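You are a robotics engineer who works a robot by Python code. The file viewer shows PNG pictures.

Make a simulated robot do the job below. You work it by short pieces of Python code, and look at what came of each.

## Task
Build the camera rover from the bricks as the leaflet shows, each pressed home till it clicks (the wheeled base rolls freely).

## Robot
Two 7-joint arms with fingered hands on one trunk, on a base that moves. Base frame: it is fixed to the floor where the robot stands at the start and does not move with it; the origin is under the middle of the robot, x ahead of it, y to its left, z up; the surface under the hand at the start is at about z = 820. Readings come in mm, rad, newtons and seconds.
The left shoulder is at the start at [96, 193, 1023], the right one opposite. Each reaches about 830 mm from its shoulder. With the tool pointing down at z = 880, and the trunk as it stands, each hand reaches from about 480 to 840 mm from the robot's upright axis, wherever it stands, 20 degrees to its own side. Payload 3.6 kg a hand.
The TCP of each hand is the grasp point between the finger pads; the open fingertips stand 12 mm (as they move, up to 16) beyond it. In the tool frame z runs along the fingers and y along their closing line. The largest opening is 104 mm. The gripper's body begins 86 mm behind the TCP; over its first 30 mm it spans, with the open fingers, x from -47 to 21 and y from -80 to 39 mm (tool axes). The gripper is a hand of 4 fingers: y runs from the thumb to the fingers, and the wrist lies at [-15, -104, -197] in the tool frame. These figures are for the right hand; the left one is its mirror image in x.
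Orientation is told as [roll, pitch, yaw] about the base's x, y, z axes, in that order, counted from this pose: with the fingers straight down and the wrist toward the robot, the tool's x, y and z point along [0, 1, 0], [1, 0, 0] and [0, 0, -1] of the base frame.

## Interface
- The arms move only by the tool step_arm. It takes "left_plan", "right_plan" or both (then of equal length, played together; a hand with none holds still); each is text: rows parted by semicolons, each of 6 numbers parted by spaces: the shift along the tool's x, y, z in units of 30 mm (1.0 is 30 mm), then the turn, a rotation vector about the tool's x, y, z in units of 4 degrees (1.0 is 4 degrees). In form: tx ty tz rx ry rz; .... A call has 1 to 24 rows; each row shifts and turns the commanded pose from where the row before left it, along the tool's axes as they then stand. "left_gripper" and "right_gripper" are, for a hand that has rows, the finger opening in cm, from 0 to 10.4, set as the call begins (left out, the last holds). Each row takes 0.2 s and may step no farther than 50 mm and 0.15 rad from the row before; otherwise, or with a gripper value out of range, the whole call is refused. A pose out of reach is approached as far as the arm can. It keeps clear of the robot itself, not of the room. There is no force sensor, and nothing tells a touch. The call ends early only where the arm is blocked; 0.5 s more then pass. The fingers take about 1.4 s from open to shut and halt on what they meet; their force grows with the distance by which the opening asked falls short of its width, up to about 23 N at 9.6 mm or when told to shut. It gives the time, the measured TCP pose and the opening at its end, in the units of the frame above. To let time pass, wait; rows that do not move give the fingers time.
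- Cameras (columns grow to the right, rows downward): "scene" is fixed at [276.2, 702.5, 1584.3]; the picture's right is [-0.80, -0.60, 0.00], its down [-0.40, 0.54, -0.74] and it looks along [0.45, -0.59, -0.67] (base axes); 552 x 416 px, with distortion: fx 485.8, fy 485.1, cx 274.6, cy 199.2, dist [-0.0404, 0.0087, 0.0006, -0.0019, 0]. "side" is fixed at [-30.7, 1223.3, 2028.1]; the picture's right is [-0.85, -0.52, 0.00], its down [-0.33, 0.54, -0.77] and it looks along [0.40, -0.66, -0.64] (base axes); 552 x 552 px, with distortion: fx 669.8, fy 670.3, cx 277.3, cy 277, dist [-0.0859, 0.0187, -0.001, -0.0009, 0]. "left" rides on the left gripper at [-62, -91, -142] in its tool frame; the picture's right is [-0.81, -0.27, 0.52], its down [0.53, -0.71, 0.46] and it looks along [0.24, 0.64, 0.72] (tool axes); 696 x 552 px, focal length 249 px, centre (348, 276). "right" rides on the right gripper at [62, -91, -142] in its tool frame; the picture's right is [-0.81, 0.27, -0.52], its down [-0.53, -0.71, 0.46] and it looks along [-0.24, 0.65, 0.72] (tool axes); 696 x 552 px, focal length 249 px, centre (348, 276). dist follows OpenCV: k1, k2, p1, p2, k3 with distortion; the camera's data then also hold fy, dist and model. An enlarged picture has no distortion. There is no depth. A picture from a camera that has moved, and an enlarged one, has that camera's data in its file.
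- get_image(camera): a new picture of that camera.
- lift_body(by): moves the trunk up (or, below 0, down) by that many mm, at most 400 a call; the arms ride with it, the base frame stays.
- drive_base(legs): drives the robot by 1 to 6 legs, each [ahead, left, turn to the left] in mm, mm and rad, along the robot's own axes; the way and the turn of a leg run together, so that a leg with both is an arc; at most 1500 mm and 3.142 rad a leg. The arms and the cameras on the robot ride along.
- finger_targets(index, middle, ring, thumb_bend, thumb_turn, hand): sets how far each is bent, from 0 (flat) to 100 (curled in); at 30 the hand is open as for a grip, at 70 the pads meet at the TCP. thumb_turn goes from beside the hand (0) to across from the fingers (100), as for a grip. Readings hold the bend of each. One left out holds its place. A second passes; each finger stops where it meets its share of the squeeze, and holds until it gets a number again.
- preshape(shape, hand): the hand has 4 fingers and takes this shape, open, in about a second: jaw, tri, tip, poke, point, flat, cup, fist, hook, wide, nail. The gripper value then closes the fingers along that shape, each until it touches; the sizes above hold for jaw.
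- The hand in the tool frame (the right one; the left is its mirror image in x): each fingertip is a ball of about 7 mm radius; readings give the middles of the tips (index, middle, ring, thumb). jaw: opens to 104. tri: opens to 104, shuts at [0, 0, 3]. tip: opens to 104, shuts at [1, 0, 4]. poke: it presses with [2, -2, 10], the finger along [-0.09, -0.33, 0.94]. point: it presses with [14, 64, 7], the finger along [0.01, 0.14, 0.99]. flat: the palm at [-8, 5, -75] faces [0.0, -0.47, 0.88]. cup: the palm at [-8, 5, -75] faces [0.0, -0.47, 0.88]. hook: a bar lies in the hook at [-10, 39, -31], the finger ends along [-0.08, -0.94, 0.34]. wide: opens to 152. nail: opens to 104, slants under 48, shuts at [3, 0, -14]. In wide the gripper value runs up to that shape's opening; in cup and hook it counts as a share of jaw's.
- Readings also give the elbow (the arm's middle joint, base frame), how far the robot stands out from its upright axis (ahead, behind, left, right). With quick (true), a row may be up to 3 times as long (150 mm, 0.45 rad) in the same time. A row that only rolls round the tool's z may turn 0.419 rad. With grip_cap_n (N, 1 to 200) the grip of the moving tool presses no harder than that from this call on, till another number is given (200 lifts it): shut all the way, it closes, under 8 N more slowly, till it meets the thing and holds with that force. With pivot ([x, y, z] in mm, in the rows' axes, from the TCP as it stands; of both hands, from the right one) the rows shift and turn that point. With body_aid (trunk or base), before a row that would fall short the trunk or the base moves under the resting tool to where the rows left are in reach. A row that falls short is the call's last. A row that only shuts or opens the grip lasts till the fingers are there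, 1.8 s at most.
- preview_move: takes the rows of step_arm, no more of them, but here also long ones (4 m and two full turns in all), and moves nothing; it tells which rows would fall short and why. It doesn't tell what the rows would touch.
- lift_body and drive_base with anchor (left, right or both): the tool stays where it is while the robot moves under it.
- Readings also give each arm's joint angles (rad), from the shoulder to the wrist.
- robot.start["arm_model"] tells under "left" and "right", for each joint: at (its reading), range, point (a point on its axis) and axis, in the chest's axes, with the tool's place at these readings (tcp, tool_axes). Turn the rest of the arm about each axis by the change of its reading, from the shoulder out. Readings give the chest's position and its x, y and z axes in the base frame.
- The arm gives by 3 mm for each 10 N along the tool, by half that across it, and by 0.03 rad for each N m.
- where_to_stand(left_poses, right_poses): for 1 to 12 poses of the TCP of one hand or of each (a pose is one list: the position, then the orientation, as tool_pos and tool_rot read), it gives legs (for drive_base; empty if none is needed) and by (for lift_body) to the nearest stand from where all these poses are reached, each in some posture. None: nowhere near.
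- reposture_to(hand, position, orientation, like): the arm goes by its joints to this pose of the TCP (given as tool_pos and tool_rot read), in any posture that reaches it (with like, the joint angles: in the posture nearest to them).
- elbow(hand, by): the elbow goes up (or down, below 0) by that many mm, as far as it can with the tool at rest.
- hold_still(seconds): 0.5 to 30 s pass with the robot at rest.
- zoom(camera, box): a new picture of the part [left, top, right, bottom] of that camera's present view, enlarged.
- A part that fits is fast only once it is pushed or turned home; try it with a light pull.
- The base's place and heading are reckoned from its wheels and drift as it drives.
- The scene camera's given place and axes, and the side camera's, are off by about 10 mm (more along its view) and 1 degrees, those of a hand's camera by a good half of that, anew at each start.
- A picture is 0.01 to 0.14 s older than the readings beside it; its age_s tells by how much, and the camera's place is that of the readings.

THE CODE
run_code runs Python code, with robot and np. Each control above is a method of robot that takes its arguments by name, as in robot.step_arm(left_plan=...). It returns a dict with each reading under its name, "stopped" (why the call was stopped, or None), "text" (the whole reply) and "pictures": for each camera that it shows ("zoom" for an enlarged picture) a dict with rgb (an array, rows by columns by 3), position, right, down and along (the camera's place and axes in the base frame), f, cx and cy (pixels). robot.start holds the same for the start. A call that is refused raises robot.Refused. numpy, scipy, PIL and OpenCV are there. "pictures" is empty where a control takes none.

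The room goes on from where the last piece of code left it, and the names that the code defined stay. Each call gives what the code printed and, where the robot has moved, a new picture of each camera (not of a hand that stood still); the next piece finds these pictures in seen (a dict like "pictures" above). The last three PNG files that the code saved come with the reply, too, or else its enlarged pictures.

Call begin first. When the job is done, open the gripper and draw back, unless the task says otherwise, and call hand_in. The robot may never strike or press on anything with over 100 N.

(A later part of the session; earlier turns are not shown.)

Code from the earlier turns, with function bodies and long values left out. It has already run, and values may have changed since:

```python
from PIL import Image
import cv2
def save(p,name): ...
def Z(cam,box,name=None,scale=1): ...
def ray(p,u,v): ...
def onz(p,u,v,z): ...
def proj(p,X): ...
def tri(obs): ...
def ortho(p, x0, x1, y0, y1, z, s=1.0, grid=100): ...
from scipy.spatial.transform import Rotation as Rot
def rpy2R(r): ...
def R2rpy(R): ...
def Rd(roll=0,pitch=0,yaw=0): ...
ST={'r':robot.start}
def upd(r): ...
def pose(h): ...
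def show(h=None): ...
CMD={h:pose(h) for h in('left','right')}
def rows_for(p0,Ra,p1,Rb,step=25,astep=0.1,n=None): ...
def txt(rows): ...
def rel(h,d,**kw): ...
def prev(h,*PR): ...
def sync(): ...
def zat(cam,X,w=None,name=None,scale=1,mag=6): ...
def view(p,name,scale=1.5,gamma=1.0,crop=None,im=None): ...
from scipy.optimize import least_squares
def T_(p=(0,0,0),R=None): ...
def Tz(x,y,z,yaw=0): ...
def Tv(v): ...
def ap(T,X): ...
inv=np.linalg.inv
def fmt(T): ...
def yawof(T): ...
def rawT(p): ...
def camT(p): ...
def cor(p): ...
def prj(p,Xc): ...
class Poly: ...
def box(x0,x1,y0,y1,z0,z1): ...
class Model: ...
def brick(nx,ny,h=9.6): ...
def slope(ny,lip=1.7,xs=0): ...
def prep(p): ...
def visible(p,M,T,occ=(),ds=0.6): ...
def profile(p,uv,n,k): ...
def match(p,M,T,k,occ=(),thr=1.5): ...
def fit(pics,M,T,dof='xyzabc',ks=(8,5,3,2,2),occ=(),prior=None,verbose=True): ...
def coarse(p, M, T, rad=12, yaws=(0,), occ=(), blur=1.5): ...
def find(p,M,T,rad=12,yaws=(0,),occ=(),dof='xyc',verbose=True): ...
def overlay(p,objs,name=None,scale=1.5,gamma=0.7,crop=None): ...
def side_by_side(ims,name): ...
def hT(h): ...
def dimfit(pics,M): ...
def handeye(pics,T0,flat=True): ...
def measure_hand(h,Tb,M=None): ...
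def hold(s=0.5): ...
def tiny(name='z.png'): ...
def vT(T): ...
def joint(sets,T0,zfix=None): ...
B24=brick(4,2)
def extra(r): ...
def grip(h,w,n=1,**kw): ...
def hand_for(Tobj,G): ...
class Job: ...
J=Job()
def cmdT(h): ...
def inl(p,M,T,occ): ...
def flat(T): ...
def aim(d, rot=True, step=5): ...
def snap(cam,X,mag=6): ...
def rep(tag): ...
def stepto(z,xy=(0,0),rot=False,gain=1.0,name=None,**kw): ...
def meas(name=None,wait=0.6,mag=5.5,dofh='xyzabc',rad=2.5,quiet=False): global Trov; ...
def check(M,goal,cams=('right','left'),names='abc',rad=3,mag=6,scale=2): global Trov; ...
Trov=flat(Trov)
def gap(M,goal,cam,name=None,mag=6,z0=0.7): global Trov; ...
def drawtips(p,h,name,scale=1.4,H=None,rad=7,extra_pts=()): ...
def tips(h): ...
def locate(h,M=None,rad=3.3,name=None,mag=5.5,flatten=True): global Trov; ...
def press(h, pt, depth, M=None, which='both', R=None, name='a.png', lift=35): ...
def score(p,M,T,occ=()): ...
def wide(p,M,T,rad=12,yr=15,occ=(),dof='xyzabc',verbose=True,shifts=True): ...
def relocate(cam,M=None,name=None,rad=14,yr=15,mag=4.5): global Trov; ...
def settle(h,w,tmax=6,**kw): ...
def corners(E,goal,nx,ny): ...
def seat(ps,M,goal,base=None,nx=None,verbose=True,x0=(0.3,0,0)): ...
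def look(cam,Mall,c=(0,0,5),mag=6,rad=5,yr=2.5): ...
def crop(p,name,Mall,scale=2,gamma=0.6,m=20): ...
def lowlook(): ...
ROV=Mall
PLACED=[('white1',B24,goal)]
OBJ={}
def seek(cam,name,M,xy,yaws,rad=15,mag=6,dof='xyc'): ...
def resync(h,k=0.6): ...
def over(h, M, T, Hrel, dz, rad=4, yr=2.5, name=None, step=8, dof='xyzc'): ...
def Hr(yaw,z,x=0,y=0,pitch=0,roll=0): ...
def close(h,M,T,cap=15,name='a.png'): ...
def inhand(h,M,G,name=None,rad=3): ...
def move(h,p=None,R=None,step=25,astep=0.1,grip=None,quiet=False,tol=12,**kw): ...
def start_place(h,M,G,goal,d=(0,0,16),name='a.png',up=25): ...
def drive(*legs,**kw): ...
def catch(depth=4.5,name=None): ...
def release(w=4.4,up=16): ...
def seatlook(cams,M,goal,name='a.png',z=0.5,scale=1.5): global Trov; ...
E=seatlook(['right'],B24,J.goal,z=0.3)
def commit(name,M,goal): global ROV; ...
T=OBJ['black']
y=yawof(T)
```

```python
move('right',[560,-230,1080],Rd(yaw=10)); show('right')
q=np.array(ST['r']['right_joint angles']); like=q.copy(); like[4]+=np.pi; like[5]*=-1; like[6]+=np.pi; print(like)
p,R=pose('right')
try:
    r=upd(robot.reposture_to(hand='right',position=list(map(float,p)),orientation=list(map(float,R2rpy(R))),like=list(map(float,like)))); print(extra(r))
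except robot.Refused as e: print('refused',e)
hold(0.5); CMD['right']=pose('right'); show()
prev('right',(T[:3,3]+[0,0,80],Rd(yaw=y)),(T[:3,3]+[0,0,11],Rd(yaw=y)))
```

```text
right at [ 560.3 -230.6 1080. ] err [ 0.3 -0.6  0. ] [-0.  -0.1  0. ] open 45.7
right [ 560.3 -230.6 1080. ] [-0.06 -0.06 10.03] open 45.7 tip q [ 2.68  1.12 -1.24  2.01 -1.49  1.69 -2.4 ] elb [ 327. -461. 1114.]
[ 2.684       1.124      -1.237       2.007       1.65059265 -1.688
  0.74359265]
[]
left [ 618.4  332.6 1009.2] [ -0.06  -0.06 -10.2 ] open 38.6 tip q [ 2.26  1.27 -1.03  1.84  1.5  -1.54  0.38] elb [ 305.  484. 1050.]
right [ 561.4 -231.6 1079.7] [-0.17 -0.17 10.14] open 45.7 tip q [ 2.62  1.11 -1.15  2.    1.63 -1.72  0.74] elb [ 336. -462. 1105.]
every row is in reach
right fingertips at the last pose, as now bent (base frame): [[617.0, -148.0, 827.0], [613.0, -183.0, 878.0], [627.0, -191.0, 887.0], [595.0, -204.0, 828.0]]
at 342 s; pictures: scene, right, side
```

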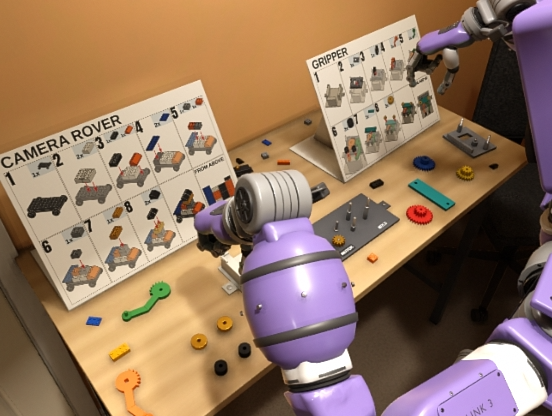

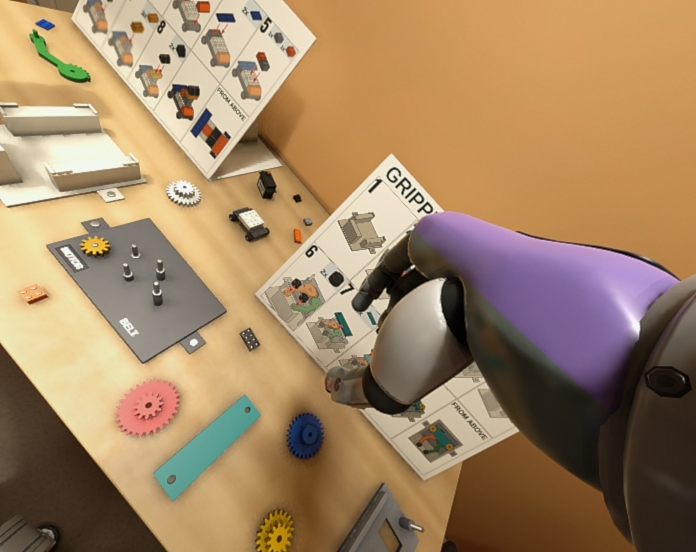

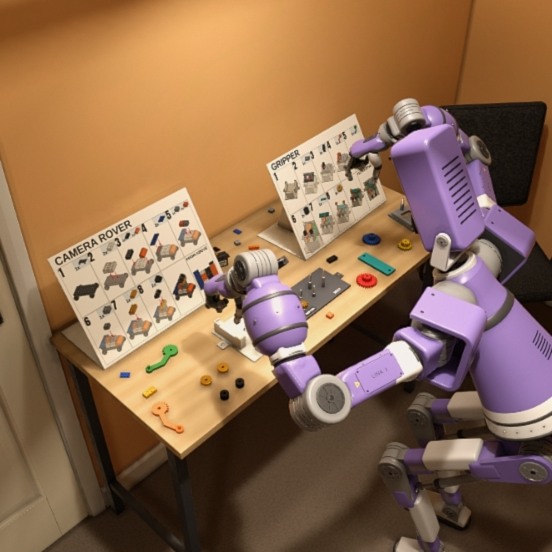

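```python
move('right',[590,-185,960],Rd(yaw=55)); resync('right')
move('right',T[:3,3]+[0,0,60],Rd(yaw=y),step=15); resync('right')
T=over('right',B24,T,Hr(0,11.2),14,rad=6)
T=over('right',B24,T,Hr(0,11.2),0,name='a.png',step=4)
G=close('right',B24,T,name=None)
rel('right',[0,0,24],step=8); G=inhand('right',B24,G,'b.png')
```

```text
right at [ 588.  -183.6  958.9] err [-2.   1.4 -1.1] [-0.1  0.1  0.1] open 45.7
right at [ 608.3 -176.8  880.5] err [ 0.4 -0.1  0.5] [ 0.2  0.1 -0.3] open 45.7
brick xyz 609.15 -176.08 817.70 rpy 0.00 0.00 68.78 score 0.84 hand in brick [ 0.8  1.1 60.8]
brick xyz 610.14 -175.42 818.76 rpy 0.00 0.00 68.71 score 0.78 hand in brick [-0.6  0.3 26.8]
opening 27.0 tips [[0.2, 20.3, 3.9], [0.5, -21.1, 2.9]]
in hand xyz 0.55 0.46 12.35 rpy 179.51 0.17 89.37 score 0.69
right at [ 609.  -177.8  853.9] err [-0.5 -0.3  0.7] [ 0.   0.1 -0.1] open 27.0
in hand xyz 0.81 0.42 12.39 rpy 179.82 0.18 90.39 score 0.64 open 27.0
at 354 s; pictures: scene, right, side, a.png, b.png
```

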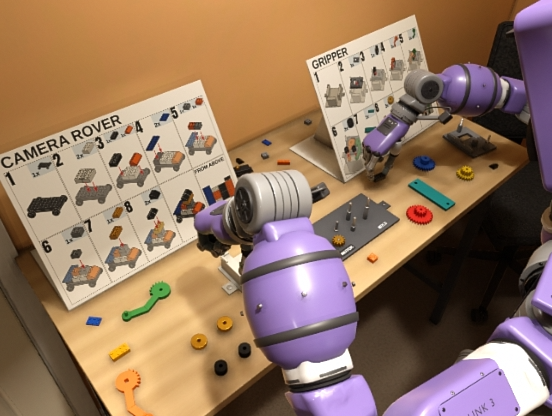

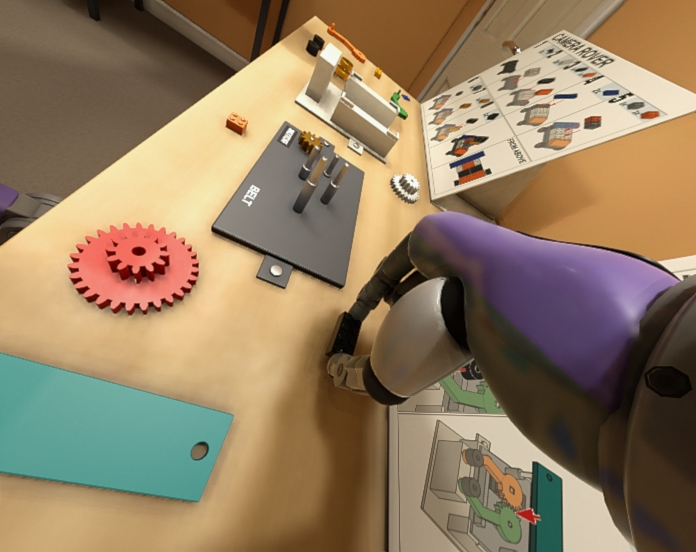

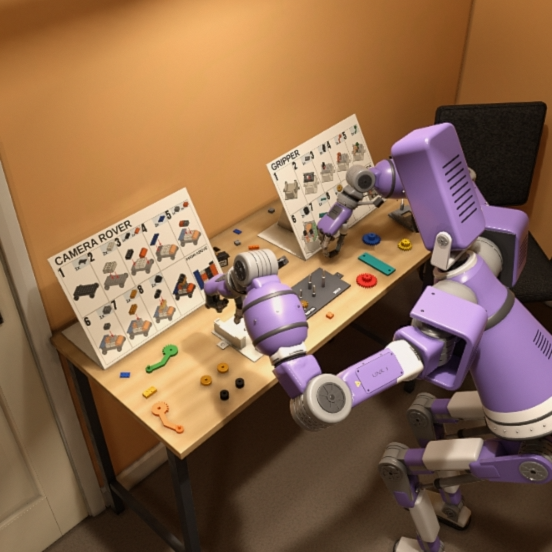

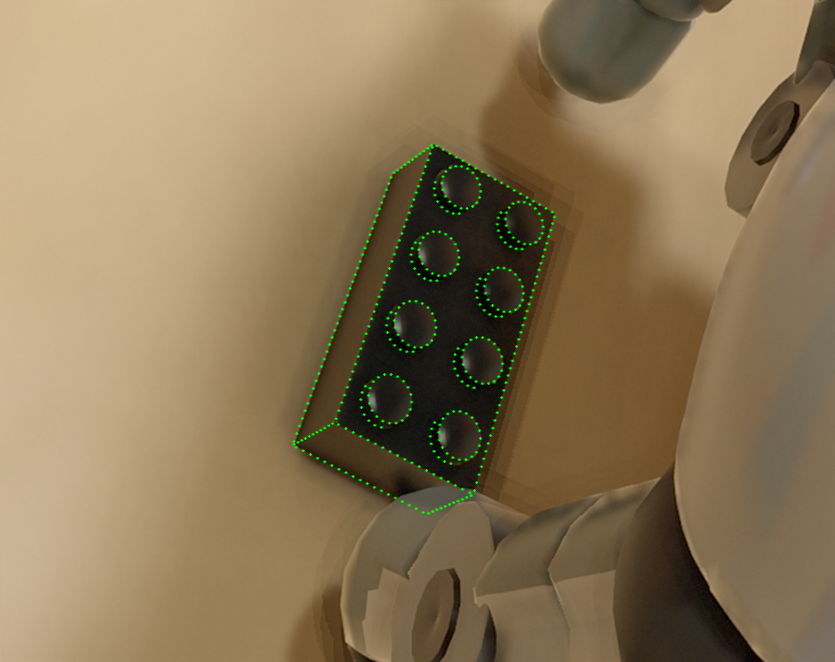

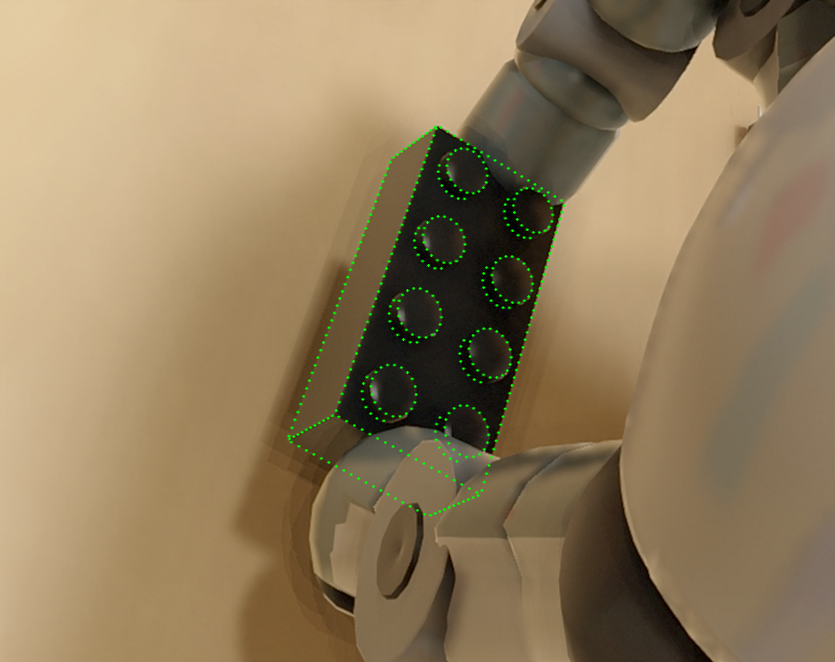

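```python
move('right',[600,-170,935],Rd(yaw=60),step=15); move('right',[680,-50,935],Rd(yaw=-5)); resync('right')
start_place('right',B24,G,Tz(-24,0,0,90),(-2,0,16))
move('left',[630,200,940],Rd(0,-25,-35)); resync('left'); hold(0.5)
def stereo(name='b.png',other=None):
    o=other or ('left' if J.h=='right' else 'right')
    q=snap(o,ap(Trov@J.goal,[0,0,5])*0.6+0.4*Trov[:3,3],6)
    Tr=wide(q,ROV+J.M.moved(J.rel),J.Tr,5,0,verbose=False,shifts=False)
    Tr=fit([q],ROV,Tr,ks=(3,2,2),occ=[(J.M,Tr@J.rel)],verbose=False)
    q['fix']=J.Tr@inv(Tr)
    Th=fit([J.p,q],J.M,J.Th,ks=(4,3,2,2),occ=[(ROV,J.Tr)],verbose=False); E=inv(J.Tr)@Th
    print('stereo err',(E[:3,3]-J.goal[:3,3]).round(2),np.degrees(Rot.from_matrix(E[:3,:3]@J.goal[:3,:3].T).as_rotvec()).round(1),'sc %.2f %.2f'%(score(q,J.M,Th),score(q,ROV,J.Tr,[(J.M,Th)])))
    if name: overlay(q,[(J.M,Th),(ROV,J.Tr)],name,2.2,0.6,-50)
    return E
stereo();
```

```text
right at [ 599.9 -170.2  934.9] err [-0.1 -0.2 -0.1] [0.3 0.2 0. ] open 26.7
right at [679.  -51.5 934.1] err [-1.  -1.5 -0.9] [-0.1  0.  -0.3] open 26.3
hand goal [780.2 -10.  863.4] [  0.2   0.2 -13.7]
wide: xyz 774.87 -34.35 836.70 rpy -0.19 0.26 -103.99 score 0.35
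in hand xyz 0.66 1.03 12.58 rpy 179.95 -0.64 90.35 score 0.63 open 26.3
err [-4.57 -1.06 16.21] ang [ 0.4 -0.9 -0.1] | cmdz 865.3 inhand [ 0.8  0.9 12.3] rover [775.1 -34.8 836.4] -104.2 inl 0.78 0.28
left at [628.9 201.  940.3] err [-1.1  1.   0.3] [ 0.  -0.1 -0. ] open 38.6
stereo err [-5.06 -2.01 17.52] [-0.4 -1.1 -0.3] sc 0.42 0.76
at 365 s; pictures: scene, right, left, side, a.png, b.png
```

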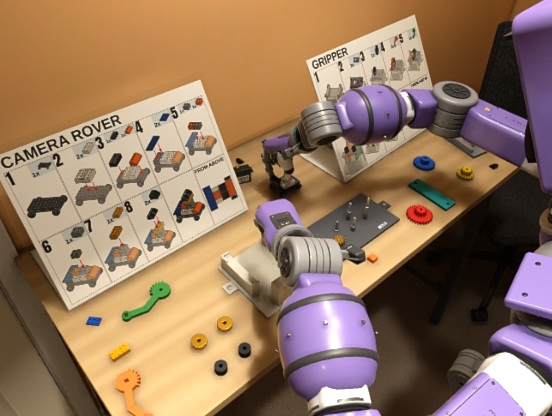

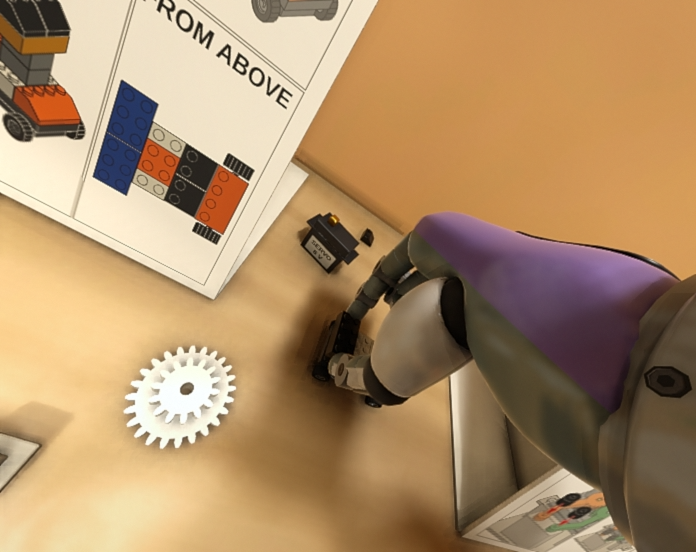

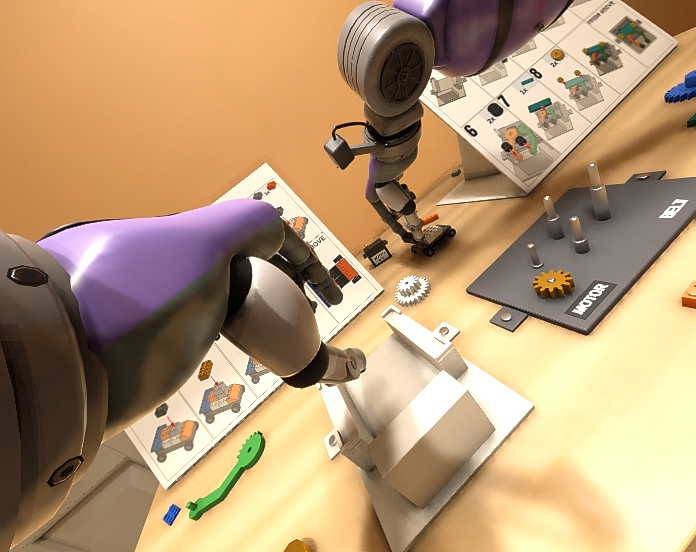

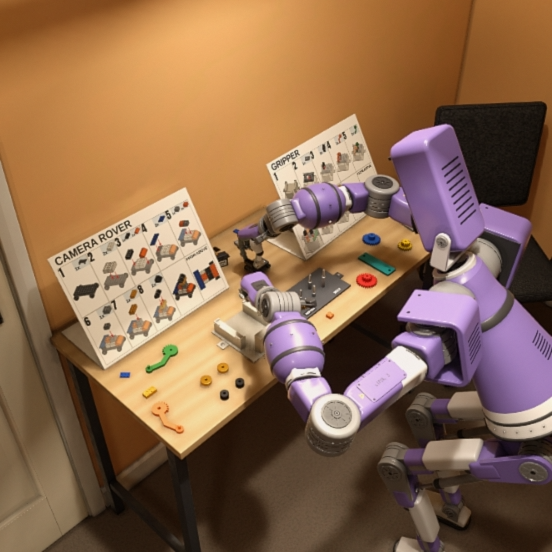

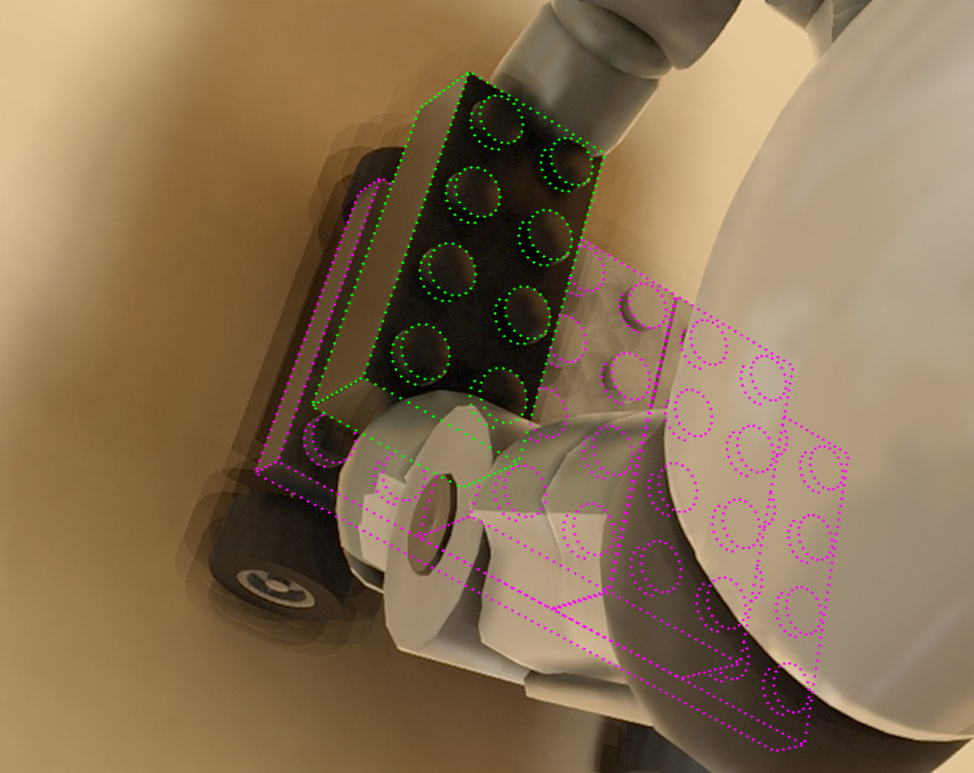

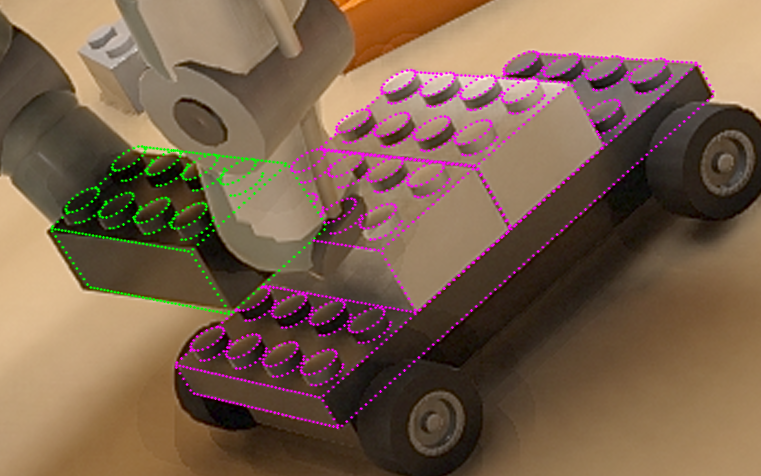

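```python
def meas2(name=None,wait=0.6,rad=2.5,quiet=False):
    global Trov
    if wait: hold(wait)
    o='left' if J.h=='right' else 'right'
    c=ap(Trov@J.goal,[0,0,5])*0.6+0.4*Trov[:3,3]
    p=snap(J.h,c,5.5); q=snap(o,c,6)
    Th=find(p,J.M,p['hand']@J.G,rad,dof='xyzabc',verbose=False)
    Tr=find(p,ROV,flat(Trov),3.3,occ=[(J.M,Th)],dof='xyzc',verbose=False)
    Tq=find(q,ROV,flat(Trov),3.5,occ=[(J.M,Th)],dof='xyzabc',verbose=False)
    Tq0=Tq.copy(); E=inv(Tr)@Th; sc=np.array([1,1,1,.05,.05,.05])
    for k in (6,4,3,2,2):
        ms=[(pp,inv(camT(pp)),match(pp,ROV,T,k if k<4 else 3,[(J.M,T@E)]),match(pp,J.M,T@E,k,[(ROV,T)])) for pp,T in((p,Tr),(q,Tq))]
        def res(x):
            En=E@Tv(x[:6]*sc); Ts=[Tr@Tv(x[6:12]*sc),Tq@Tv(x[12:]*sc)]; out=[]
            for (pp,Ci,m1,m2),T in zip(ms,Ts):
                for (X,u,n,w,K),A in((m1,T),(m2,T@En)): out.append(w*((prj(pp,ap(Ci@A,X))-u)*n).sum(1))
            D=inv(Ts[0])@Ts[1]
            out+= [np.repeat(Ts[0][:2,2]*60,8),np.repeat(Rot.from_matrix(D[:3,:3]).as_rotvec()*60,8)]
            return np.concatenate(out)
        x=least_squares(res,np.zeros(18),loss='cauchy',f_scale=max(0.4,k/5)).x
        E=E@Tv(x[:6]*sc); Tr=Tr@Tv(x[6:12]*sc); Tq=Tq@Tv(x[12:]*sc)
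    Th=Tr@E
    J.G=inv(p['hand'])@Th; J.p=p; J.q=q; J.Th=Th; J.Tr=Tr; J.Tq=Tq; Trov=Tr; J.rel=E
    J.e=E[:3,3]-J.goal[:3,3]; J.a=np.degrees(Rot.from_matrix(E[:3,:3]@J.goal[:3,:3].T).as_rotvec())
    if not quiet: print('err',J.e.round(2),'ang',J.a.round(1),'| cmdz %.1f'%CMD[J.h][0][2],'inhand',J.G[:3,3].round(1),'rover',Tr[:3,3].round(1),round(yawof(Tr),1),'sc %.2f %.2f %.2f %.2f'%(score(p,J.M,Th),score(p,ROV,Tr,[(J.M,Th)]),score(q,J.M,Tq@E,[(ROV,Tq)]),score(q,ROV,Tq,[(J.M,Tq@E)])))
    if name: side_by_side([overlay(p,[(J.M,Th),(ROV,Tr)],None,1.2,0.6,-20),overlay(q,[(J.M,Tq@E),(ROV,Tq)],None,1.8,0.6,-20)],name)
meas1=meas; meas=meas2
meas(wait=0)
stepto(13,(-1.4,0),rot=True); stepto(8,(-1.2,0)); stepto(5,(-0.7,0)); stepto(3.5,(-0.4,0),name='a.png')
```

```text
err [-5.47 -2.05 17.64] ang [-0.3  0.1  2.6] | cmdz 865.3 inhand [ 1.4  0.2 11.9] rover [775.4 -35.2 835.8] -104.1 sc 0.65 0.21 0.66 0.75
err [-1.2   1.45 12.36] ang [-1.1  0.4 -4.7] | cmdz 860.6 inhand [ 1.7  0.6 11.7] rover [775.7 -34.7 835.4] -104.1 sc 0.60 0.23 0.60 0.75
err [-0.9   0.03  8.3 ] ang [-1.2  0.4 -4.4] | cmdz 856.3 inhand [ 1.6  0.5 11.9] rover [775.1 -35.2 835.4] -104.1 sc 0.59 0.22 0.62 0.68
err [-0.64 -0.29  4.01] ang [-1.4  0.1  0.8] | cmdz 853.0 inhand [ 1.2  0.4 12.2] rover [775.6 -35.1 835.9] -104.0 sc 0.62 0.20 0.66 0.61
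err [-0.55 -0.16  3.96] ang [-0.9  0.  -1.6] | cmdz 852.5 inhand [ 1.1  0.6 12.3] rover [775.6 -35.1 835.8] -103.9 sc 0.61 0.19 0.63 0.61
at 370 s; pictures: scene, right, side, a.png
```

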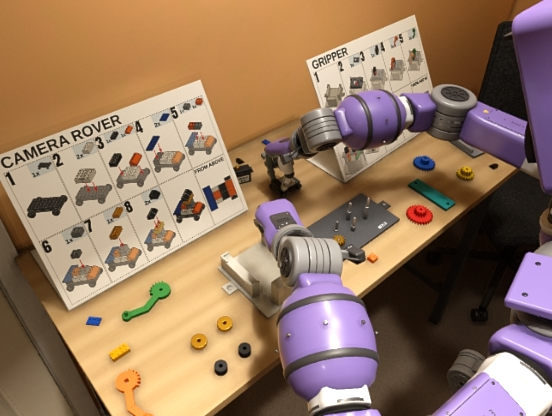

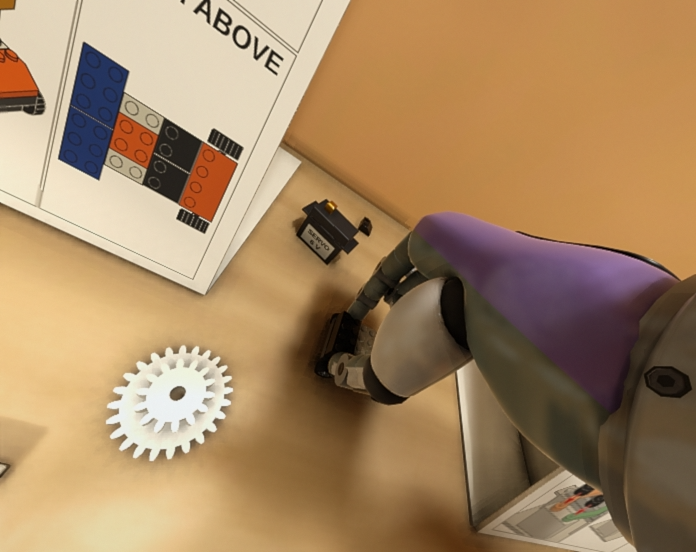

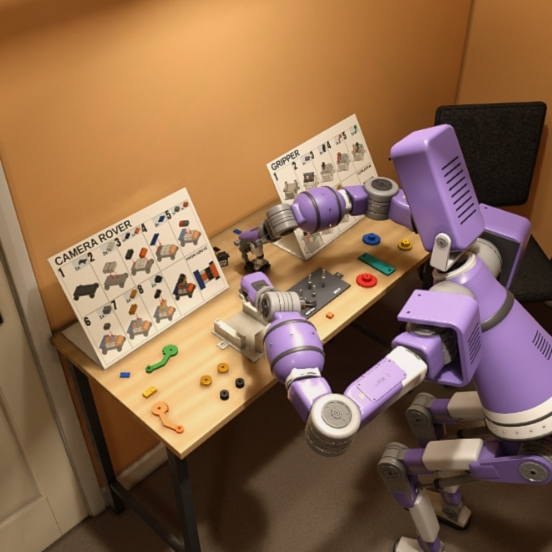

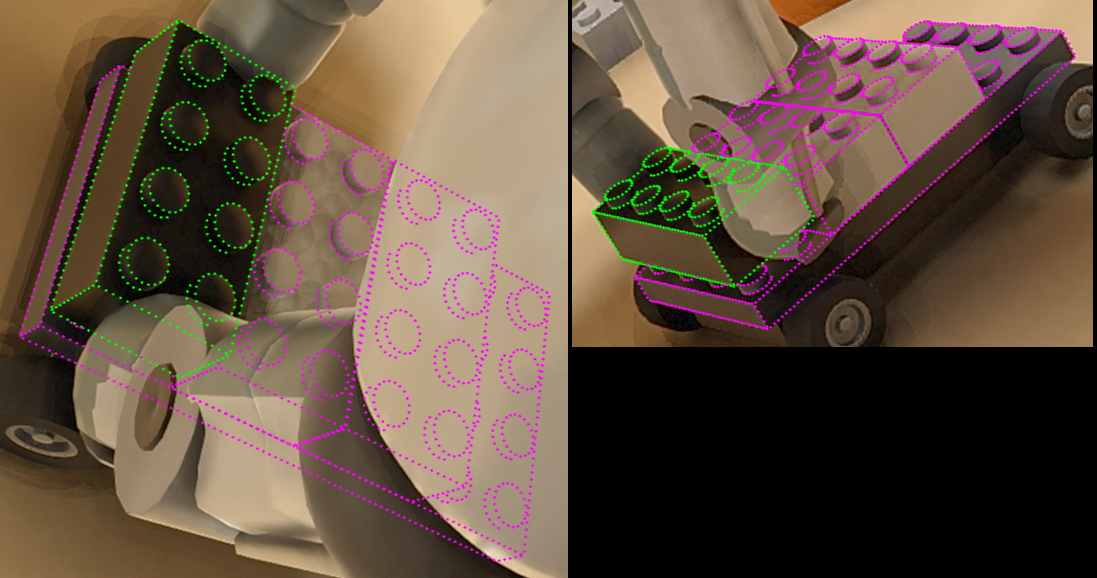

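```python
for i in range(6):
    meas(wait=0.5); print('    ',tips('right'),ST['r']['right_bend'])
tiny()
```

```text
err [-0.55 -0.17  3.93] ang [-0.8 -0.  -1.6] | cmdz 852.5 inhand [ 1.1  0.6 12.3] rover [775.6 -35.  835.9] -103.9 sc 0.60 0.21 0.63 0.61
     (array([ 0.4, 20.2,  3.9]), array([ -0.2, -20.2,   3. ])) [59.0, 100.0, 100.0, 60.0, 100.0]
err [-1.8   0.18  4.06] ang [-1.2  0.8 -5.8] | cmdz 852.5 inhand [ 2.4  0.8 12.1] rover [775.6 -34.9 835.9] -103.9 sc 0.57 0.18 0.59 0.60
     (array([-0.1, 21. ,  4.1]), array([  3.5, -19.8,   2.3])) [59.0, 100.0, 100.0, 60.0, 100.0]
err [-1.25  0.06  3.89] ang [-0.9  0.5 -4.3] | cmdz 852.5 inhand [ 1.9  0.7 12.2] rover [775.5 -34.9 836. ] -103.9 sc 0.60 0.19 0.58 0.62
     (array([ 0.2, 20.8,  4.2]), array([  2.6, -20.2,   3.3])) [59.0, 100.0, 100.0, 60.0, 100.0]
err [-1.21  0.07  3.87] ang [-0.9  0.5 -4.3] | cmdz 852.5 inhand [ 1.8  0.7 12.2] rover [775.6 -34.9 836. ] -103.9 sc 0.58 0.17 0.59 0.61
     (array([ 0.2, 20.8,  4.2]), array([  2.6, -20.2,   3.3])) [59.0, 100.0, 100.0, 60.0, 100.0]
err [-1.23  0.05  3.88] ang [-0.9  0.5 -4.3] | cmdz 852.5 inhand [ 1.8  0.7 12.2] rover [775.6 -34.9 836. ] -103.9 sc 0.59 0.18 0.59 0.61
     (array([ 0.2, 20.8,  4.2]), array([  2.6, -20.2,   3.3])) [59.0, 100.0, 100.0, 60.0, 100.0]
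err [-1.21  0.05  3.87] ang [-0.9  0.5 -4.3] | cmdz 852.5 inhand [ 1.9  0.6 12.1] rover [775.5 -34.8 836.2] -104.0 sc 0.58 0.18 0.59 0.63
     (array([ 0.2, 20.8,  4.2]), array([  2.6, -20.2,   3.3])) [59.0, 100.0, 100.0, 60.0, 100.0]
at 373 s; pictures: scene, side, z.png
```

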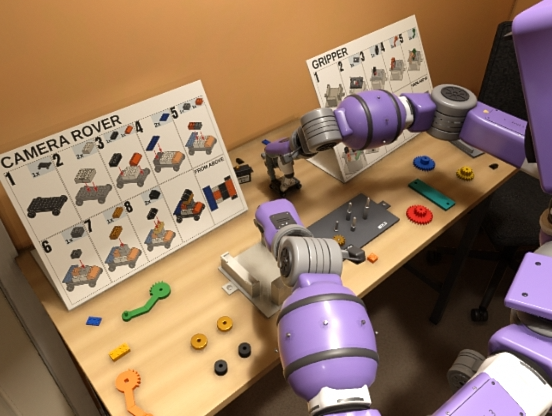

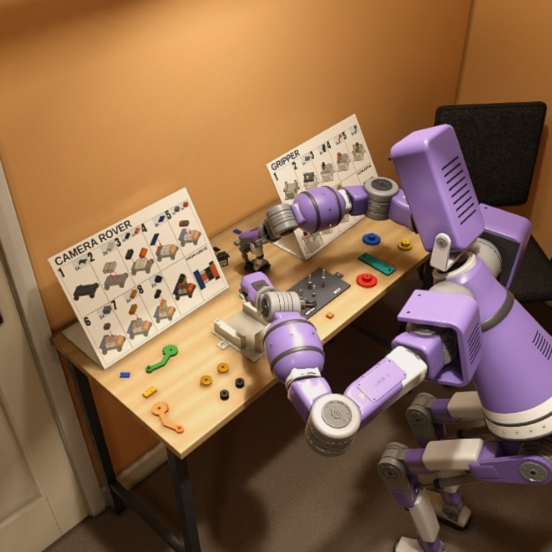

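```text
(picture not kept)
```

```python
def fine(z=2.6,xy=(-0.3,0),n=6,tol=0.55,atol=1.5,zs=None):
    # square up and hover; returns True when within tolerance
    for i in range(n):
        rot=abs(J.a[2])>0.8 or np.abs(J.a[:2]).max()>1.5
        ok=np.hypot(J.e[0]-xy[0],J.e[1]-xy[1])<tol and abs(J.a[2])<atol and np.abs(J.a[:2]).max()<2.5
        if ok and J.e[2]<z+0.6: return True
        zt=z if abs(J.e[2]-z)>1.05 else z+1.3
        stepto(zt,xy,rot=rot)
    return False
stepto(4.2,(-0.9,0),rot=True)
ok=fine(2.8); print(ok)
if ok: stepto(0.9,(0,0),name='a.png')
```

```text
err [-1.75  0.1   3.93] ang [-0.  -0.9  2.7] | cmdz 852.8 inhand [ 1.   0.3 12. ] rover [775.4 -36.5 834.6] -103.9 sc 0.58 0.19 0.70 0.60
err [ 0.17 -0.59  3.05] ang [ 0. -0.  0.] | cmdz 851.6 inhand [ 1.1  0.4 12.1] rover [775.2 -37.  835.6] -103.9 sc 0.60 0.20 0.64 0.58
err [-1.22  0.18  4.02] ang [ 0.2  0.4 -1.5] | cmdz 852.7 inhand [ 1.6  0.5 12.3] rover [775.7 -36.1 836.2] -103.8 sc 0.58 0.20 0.66 0.60
err [-0.06  0.21  2.67] ang [ 0.4  0.4 -0.2] | cmdz 851.5 inhand [ 1.5  0.6 12.4] rover [775.5 -38.2 834.9] -103.9 sc 0.62 0.19 0.66 0.58
True
err [0.05 0.04 1.31] ang [ 0.1  0.4 -0.2] | cmdz 849.7 inhand [ 1.6  0.6 12.1] rover [775.6 -37.9 835.2] -103.9 sc 0.63 0.17 0.66 0.55
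at 379 s; pictures: scene, right, side, a.png
```

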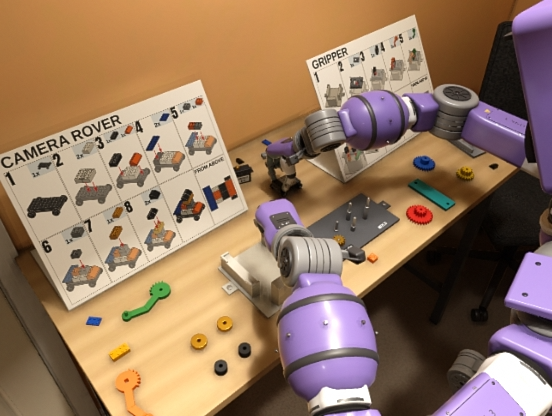

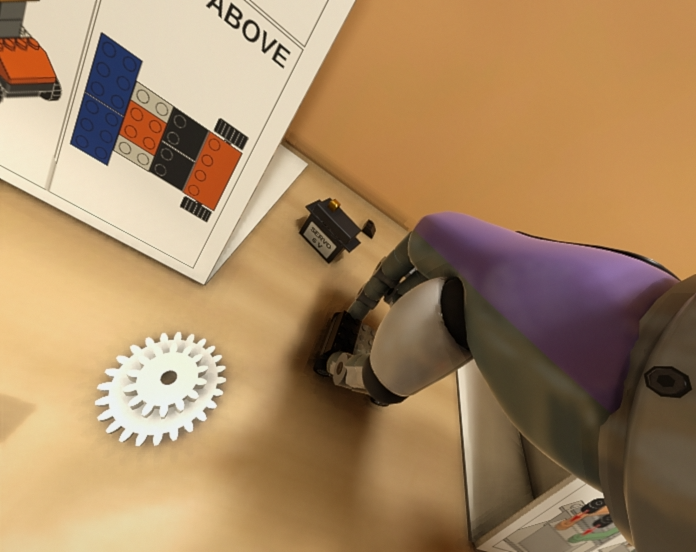

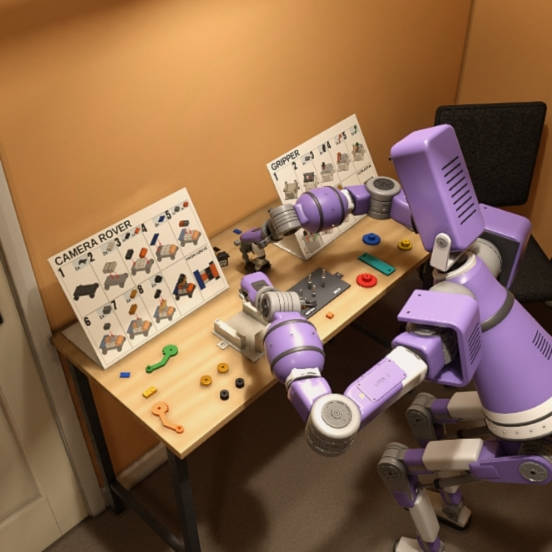

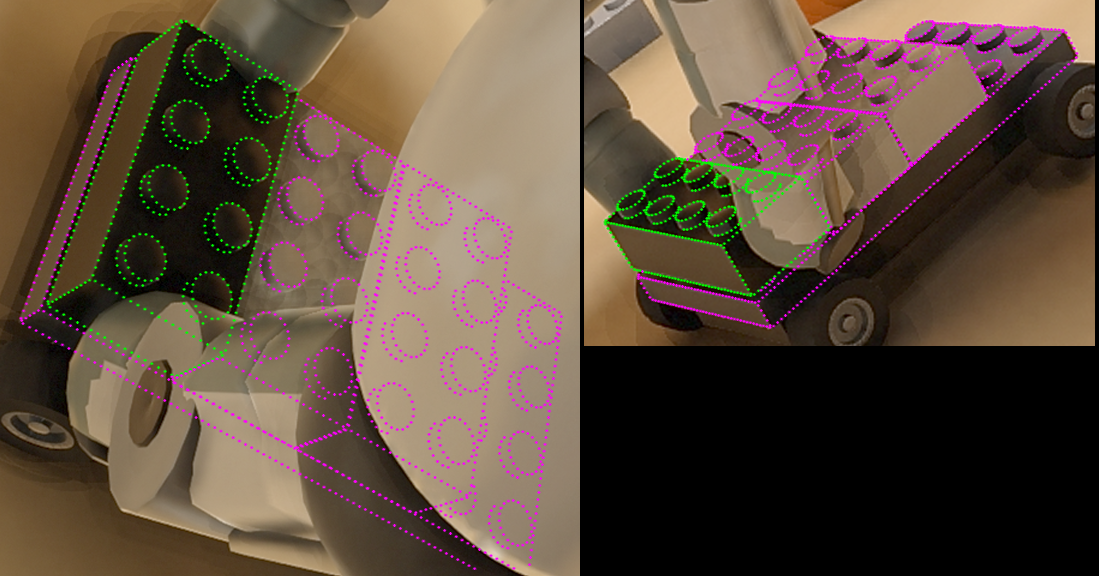

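```python
catch(4); release(4.4,35)
E=seatlook(['right','left'],B24,J.goal,z=1.2,name=None)
Mall=ROV+B24.moved(E)
p=look('right',Mall); q=look('left',Mall)
def wheels(p,name,ax=25,r=7.5,yo=24.5,zc=-8.3,scale=2):
    a=cv2.resize((255*(p['rgb']/255.)**0.5).astype('u1'),None,fx=scale,fy=scale,interpolation=cv2.INTER_CUBIC)
    th=np.linspace(0,2*np.pi,40)
    for sx in(-1,1):
        X=np.vstack([np.stack([sx*ax+r*np.cos(th),-yo+0*th,zc+r*np.sin(th)],1),[[sx*ax,-yo,zc]]])
        for u,v in (prj(p,ap(inv(camT(p))@p['Tr'],X))+.5)*scale-.5: cv2.circle(a,(int(u),int(v)),1,(0,255,0),-1)
    uv=visible(p,Mall,p['Tr'])[1]*scale;lo=np.maximum(uv.min(0)-70,0).astype(int);hi=(uv.max(0)+70).astype(int)
    Image.fromarray(a[lo[1]:hi[1],lo[0]:hi[0]]).save(name)
wheels(p,'a.png',scale=1.6);wheels(q,'b.png',scale=2.5)
```

```text
err [0.08 0.09 1.17] ang [ 0.1  0.6 -0.2] | cmdz 845.7 inhand [ 1.5  0.8 11.7] rover [774.7 -36.9 835.1] -103.8 sc 0.63 0.17 0.67 0.54
err [0.09 0.11 1.12] ang [ 0.1  0.5 -0.2] | cmdz 848.7 inhand [ 1.5  0.8 11.9] rover [774.5 -36.6 835.3] -103.8 sc 0.64 0.18 0.67 0.54
opening 44.9 tips [[0.0, 29.6, 3.9], [0.4, -29.9, 2.7]]
seat z 1.24 tilt 0.1 0.8 (-16,-16):1.11 (-32,-16):1.33 (-16,16):1.16 (-32,16):1.37 sc [np.float64(0.82), np.float64(0.91)]
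at 387 s; pictures: scene, right, side, a.png, b.png
```

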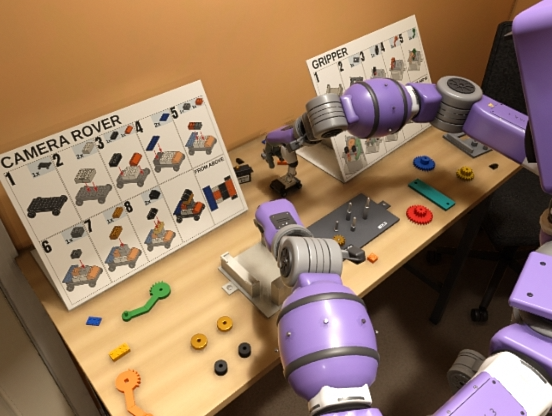

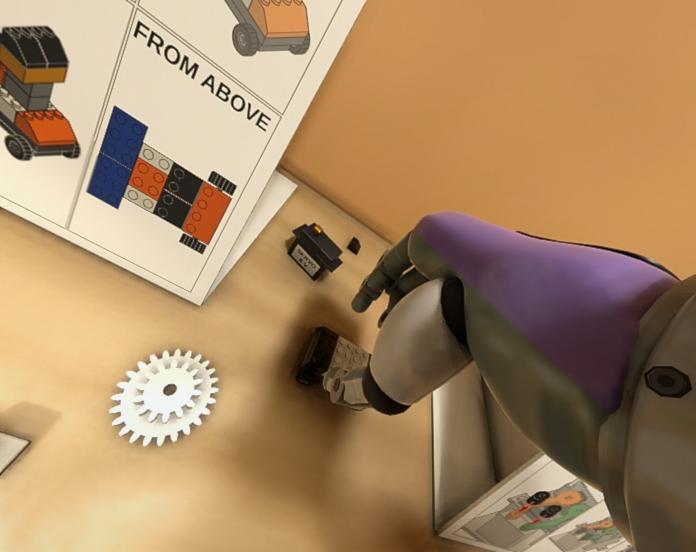

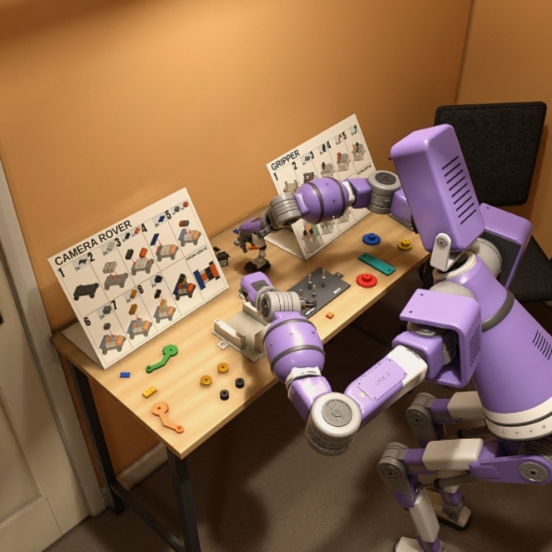

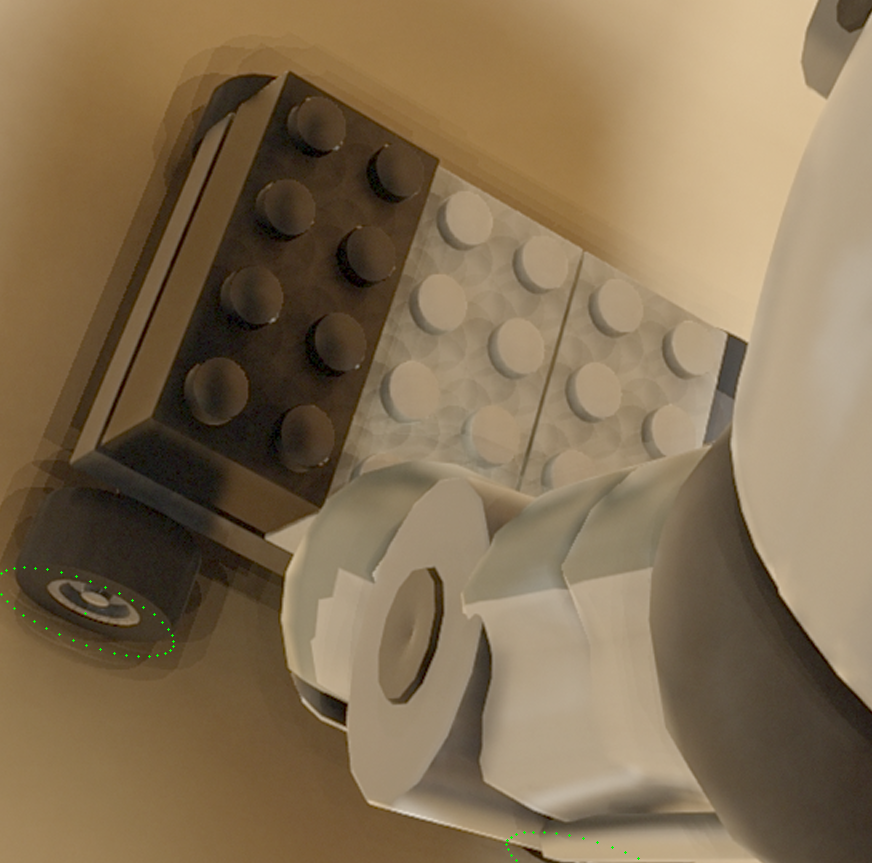

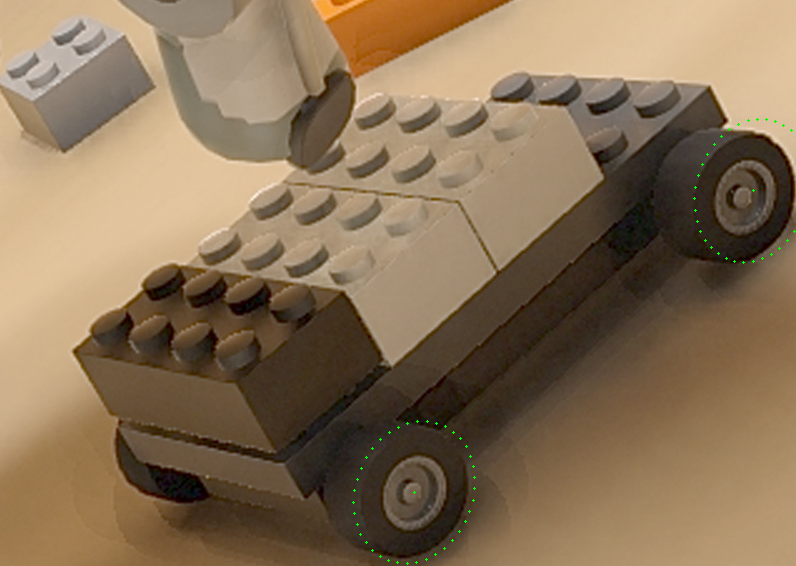

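```python
rel('right',[0,0,15],quiet=True)
upd(robot.preshape(shape='tri',hand='right')); hold(1.0); settle('right',4.4)
for i in range(3):
    hold(0.5); print(ST['r']['right_fingertips'])
p=snap('right',ap(hT('right'),[0,20,0]),4)
def drawtips(p,h,name,scale=1.4,H=None,rad=7,extra_pts=(),idx=(0,1,3)):
    a=cv2.resize((255*(p['rgb']/255.)**0.6).astype('u1'),None,fx=scale,fy=scale,interpolation=cv2.INTER_CUBIC)
    H=(p['hand'] if p['cam']==h else hT(h)) if H is None else H; q=cor(p)
    for i in idx:
        X=ap(H,ST['r'][h+'_fingertips'][i]);uv=proj(q,X)[0];z=(X-q['position'])@q['along']
        cv2.circle(a,tuple((uv*scale).round().astype(int)),int(rad*p['f']/z*scale),(0,255,0),1,cv2.LINE_AA)
        cv2.circle(a,tuple((uv*scale).round().astype(int)),2,(0,255,0),-1)
    for X in extra_pts: cv2.circle(a,tuple((proj(q,X)[0]*scale).round().astype(int)),3,(255,0,0),-1)
    Image.fromarray(a).save(name)
drawtips(p,'right','a.png',1.0)
drawtips(snap('left',ap(hT('right'),[0,10,0]),6),'right','b.png',1.0)
```

```text
opening 43.9 tips [[9.1, 28.7, 4.0], [0.2, -30.5, 3.8]]
[[9.1, 28.7, 4.0], [-10.0, 30.0, 4.4], [-24.2, -7.4, -55.4], [0.2, -30.5, 3.8]]
[[9.1, 28.7, 4.0], [-10.0, 30.0, 4.4], [-24.2, -7.4, -55.4], [0.2, -30.5, 3.8]]
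[[9.1, 28.7, 4.0], [-10.0, 30.0, 4.4], [-24.2, -7.4, -55.4], [0.2, -30.5, 3.8]]
at 394 s; pictures: scene, right, side, a.png, b.png
```

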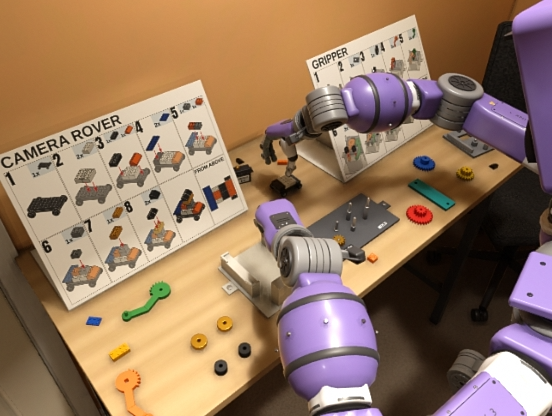

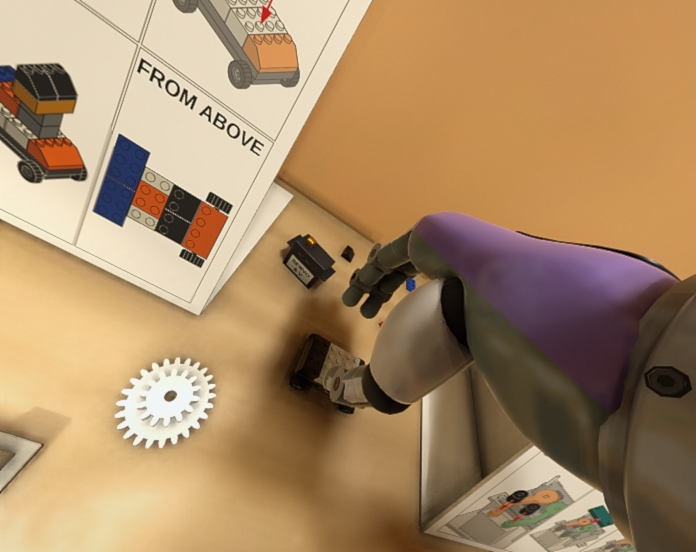

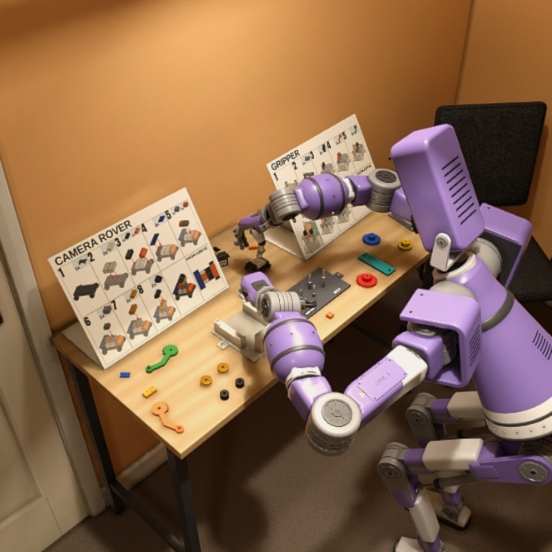

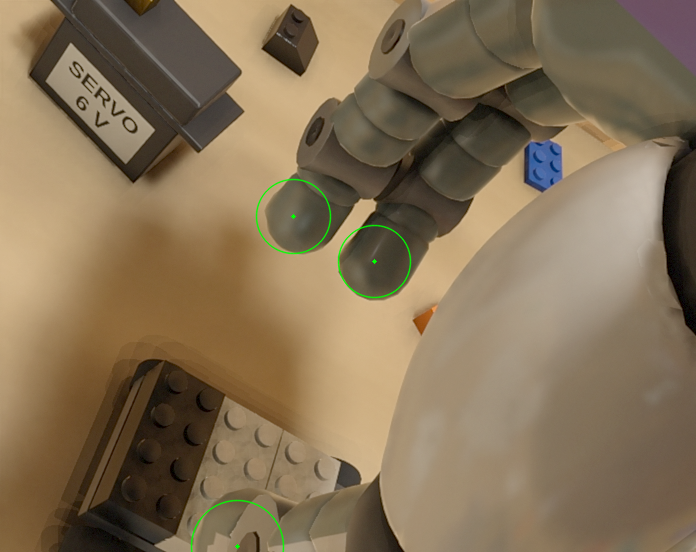

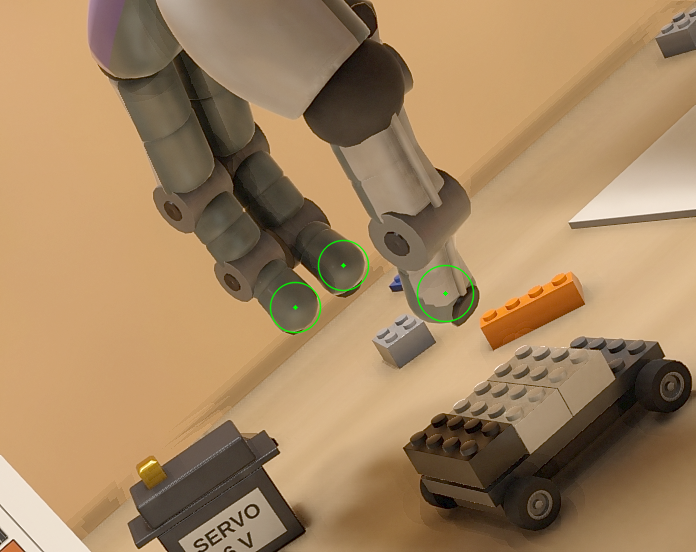

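```python
FI={'index':0,'middle':1,'thumb':3}
def press(h,pt,depth,M=None,which='index',R=None,name=None,lift=35,probe=0,other=None):
    R=CMD[h][1] if R is None else R; pt=np.array(pt,float)
    tip=lambda: np.array(ST['r'][h+'_fingertips'][FI[which]])
    move(h,ap(Trov,pt)+[0,0,7+9]-R@tip(),R,step=12,quiet=True)
    for zz in (2.5,-0.5):
        hold(0.6); p,Tr=locate(h,M,rad=3.5)
        e=ap(inv(Tr)@p['hand'],tip())-[0,0,7]-pt
        if np.hypot(*e[:2])>5 or score(p,ROV if M is None else M,Tr)<0.2: raise RuntimeError('press: not over the point %s'%e)
        move(h,CMD[h][0]+Trov[:3,:3]@(np.array([0,0,zz])-e),step=5,quiet=True)
    print('tip was over point by',e.round(1),end=' ')
    done=0.5
    if probe:
        rel(h,[0,0,-probe+done],step=1.5,quiet=True,tol=25); done=probe; hold(0.6)
        p,Tr=locate(other or h,M); tilt=np.degrees(np.arccos(Tr[2,2])); print('tilt at light press %.1f'%tilt,end=' ')
        if tilt>2:
            rel(h,[0,0,probe+6],step=2,quiet=True,tol=25); raise RuntimeError('rover tips')
    rel(h,[0,0,-depth+done],step=1.5,quiet=True,tol=27); hold(0.8)
    print('lag %.1f'%(pose(h)[0][2]-CMD[h][0][2]),'tip',tip())
    if name: view(snap(other or h,ap(Trov,pt),6),name,1.2,0.6)
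    rel(h,[0,0,depth+3],step=2.5,quiet=True,tol=27)
    if lift: rel(h,[0,0,lift],step=12,quiet=True); hold(0.6)
yh=yawof(Trov)+90
press('right',[-23,-4,12.3],18,M=Mall,R=Rd(-4.5,0,yh),name='b.png',probe=5,other='left')
E=seatlook(['left','right'],B24,J.goal,z=0.4,scale=2.5)
```

```text
tip was over point by [ 0.5 -0.2  1.9] tilt at light press 0.2 lag 14.6 tip [ 9.2 28.   3.7]
seat z 0.47 tilt 1.8 0.5 (-16,-16):-0.09 (-32,-16):0.04 (-16,16):0.90 (-32,16):1.03 sc [np.float64(0.89), np.float64(0.72)]
at 406 s; pictures: scene, right, side, b.png, a.png
```

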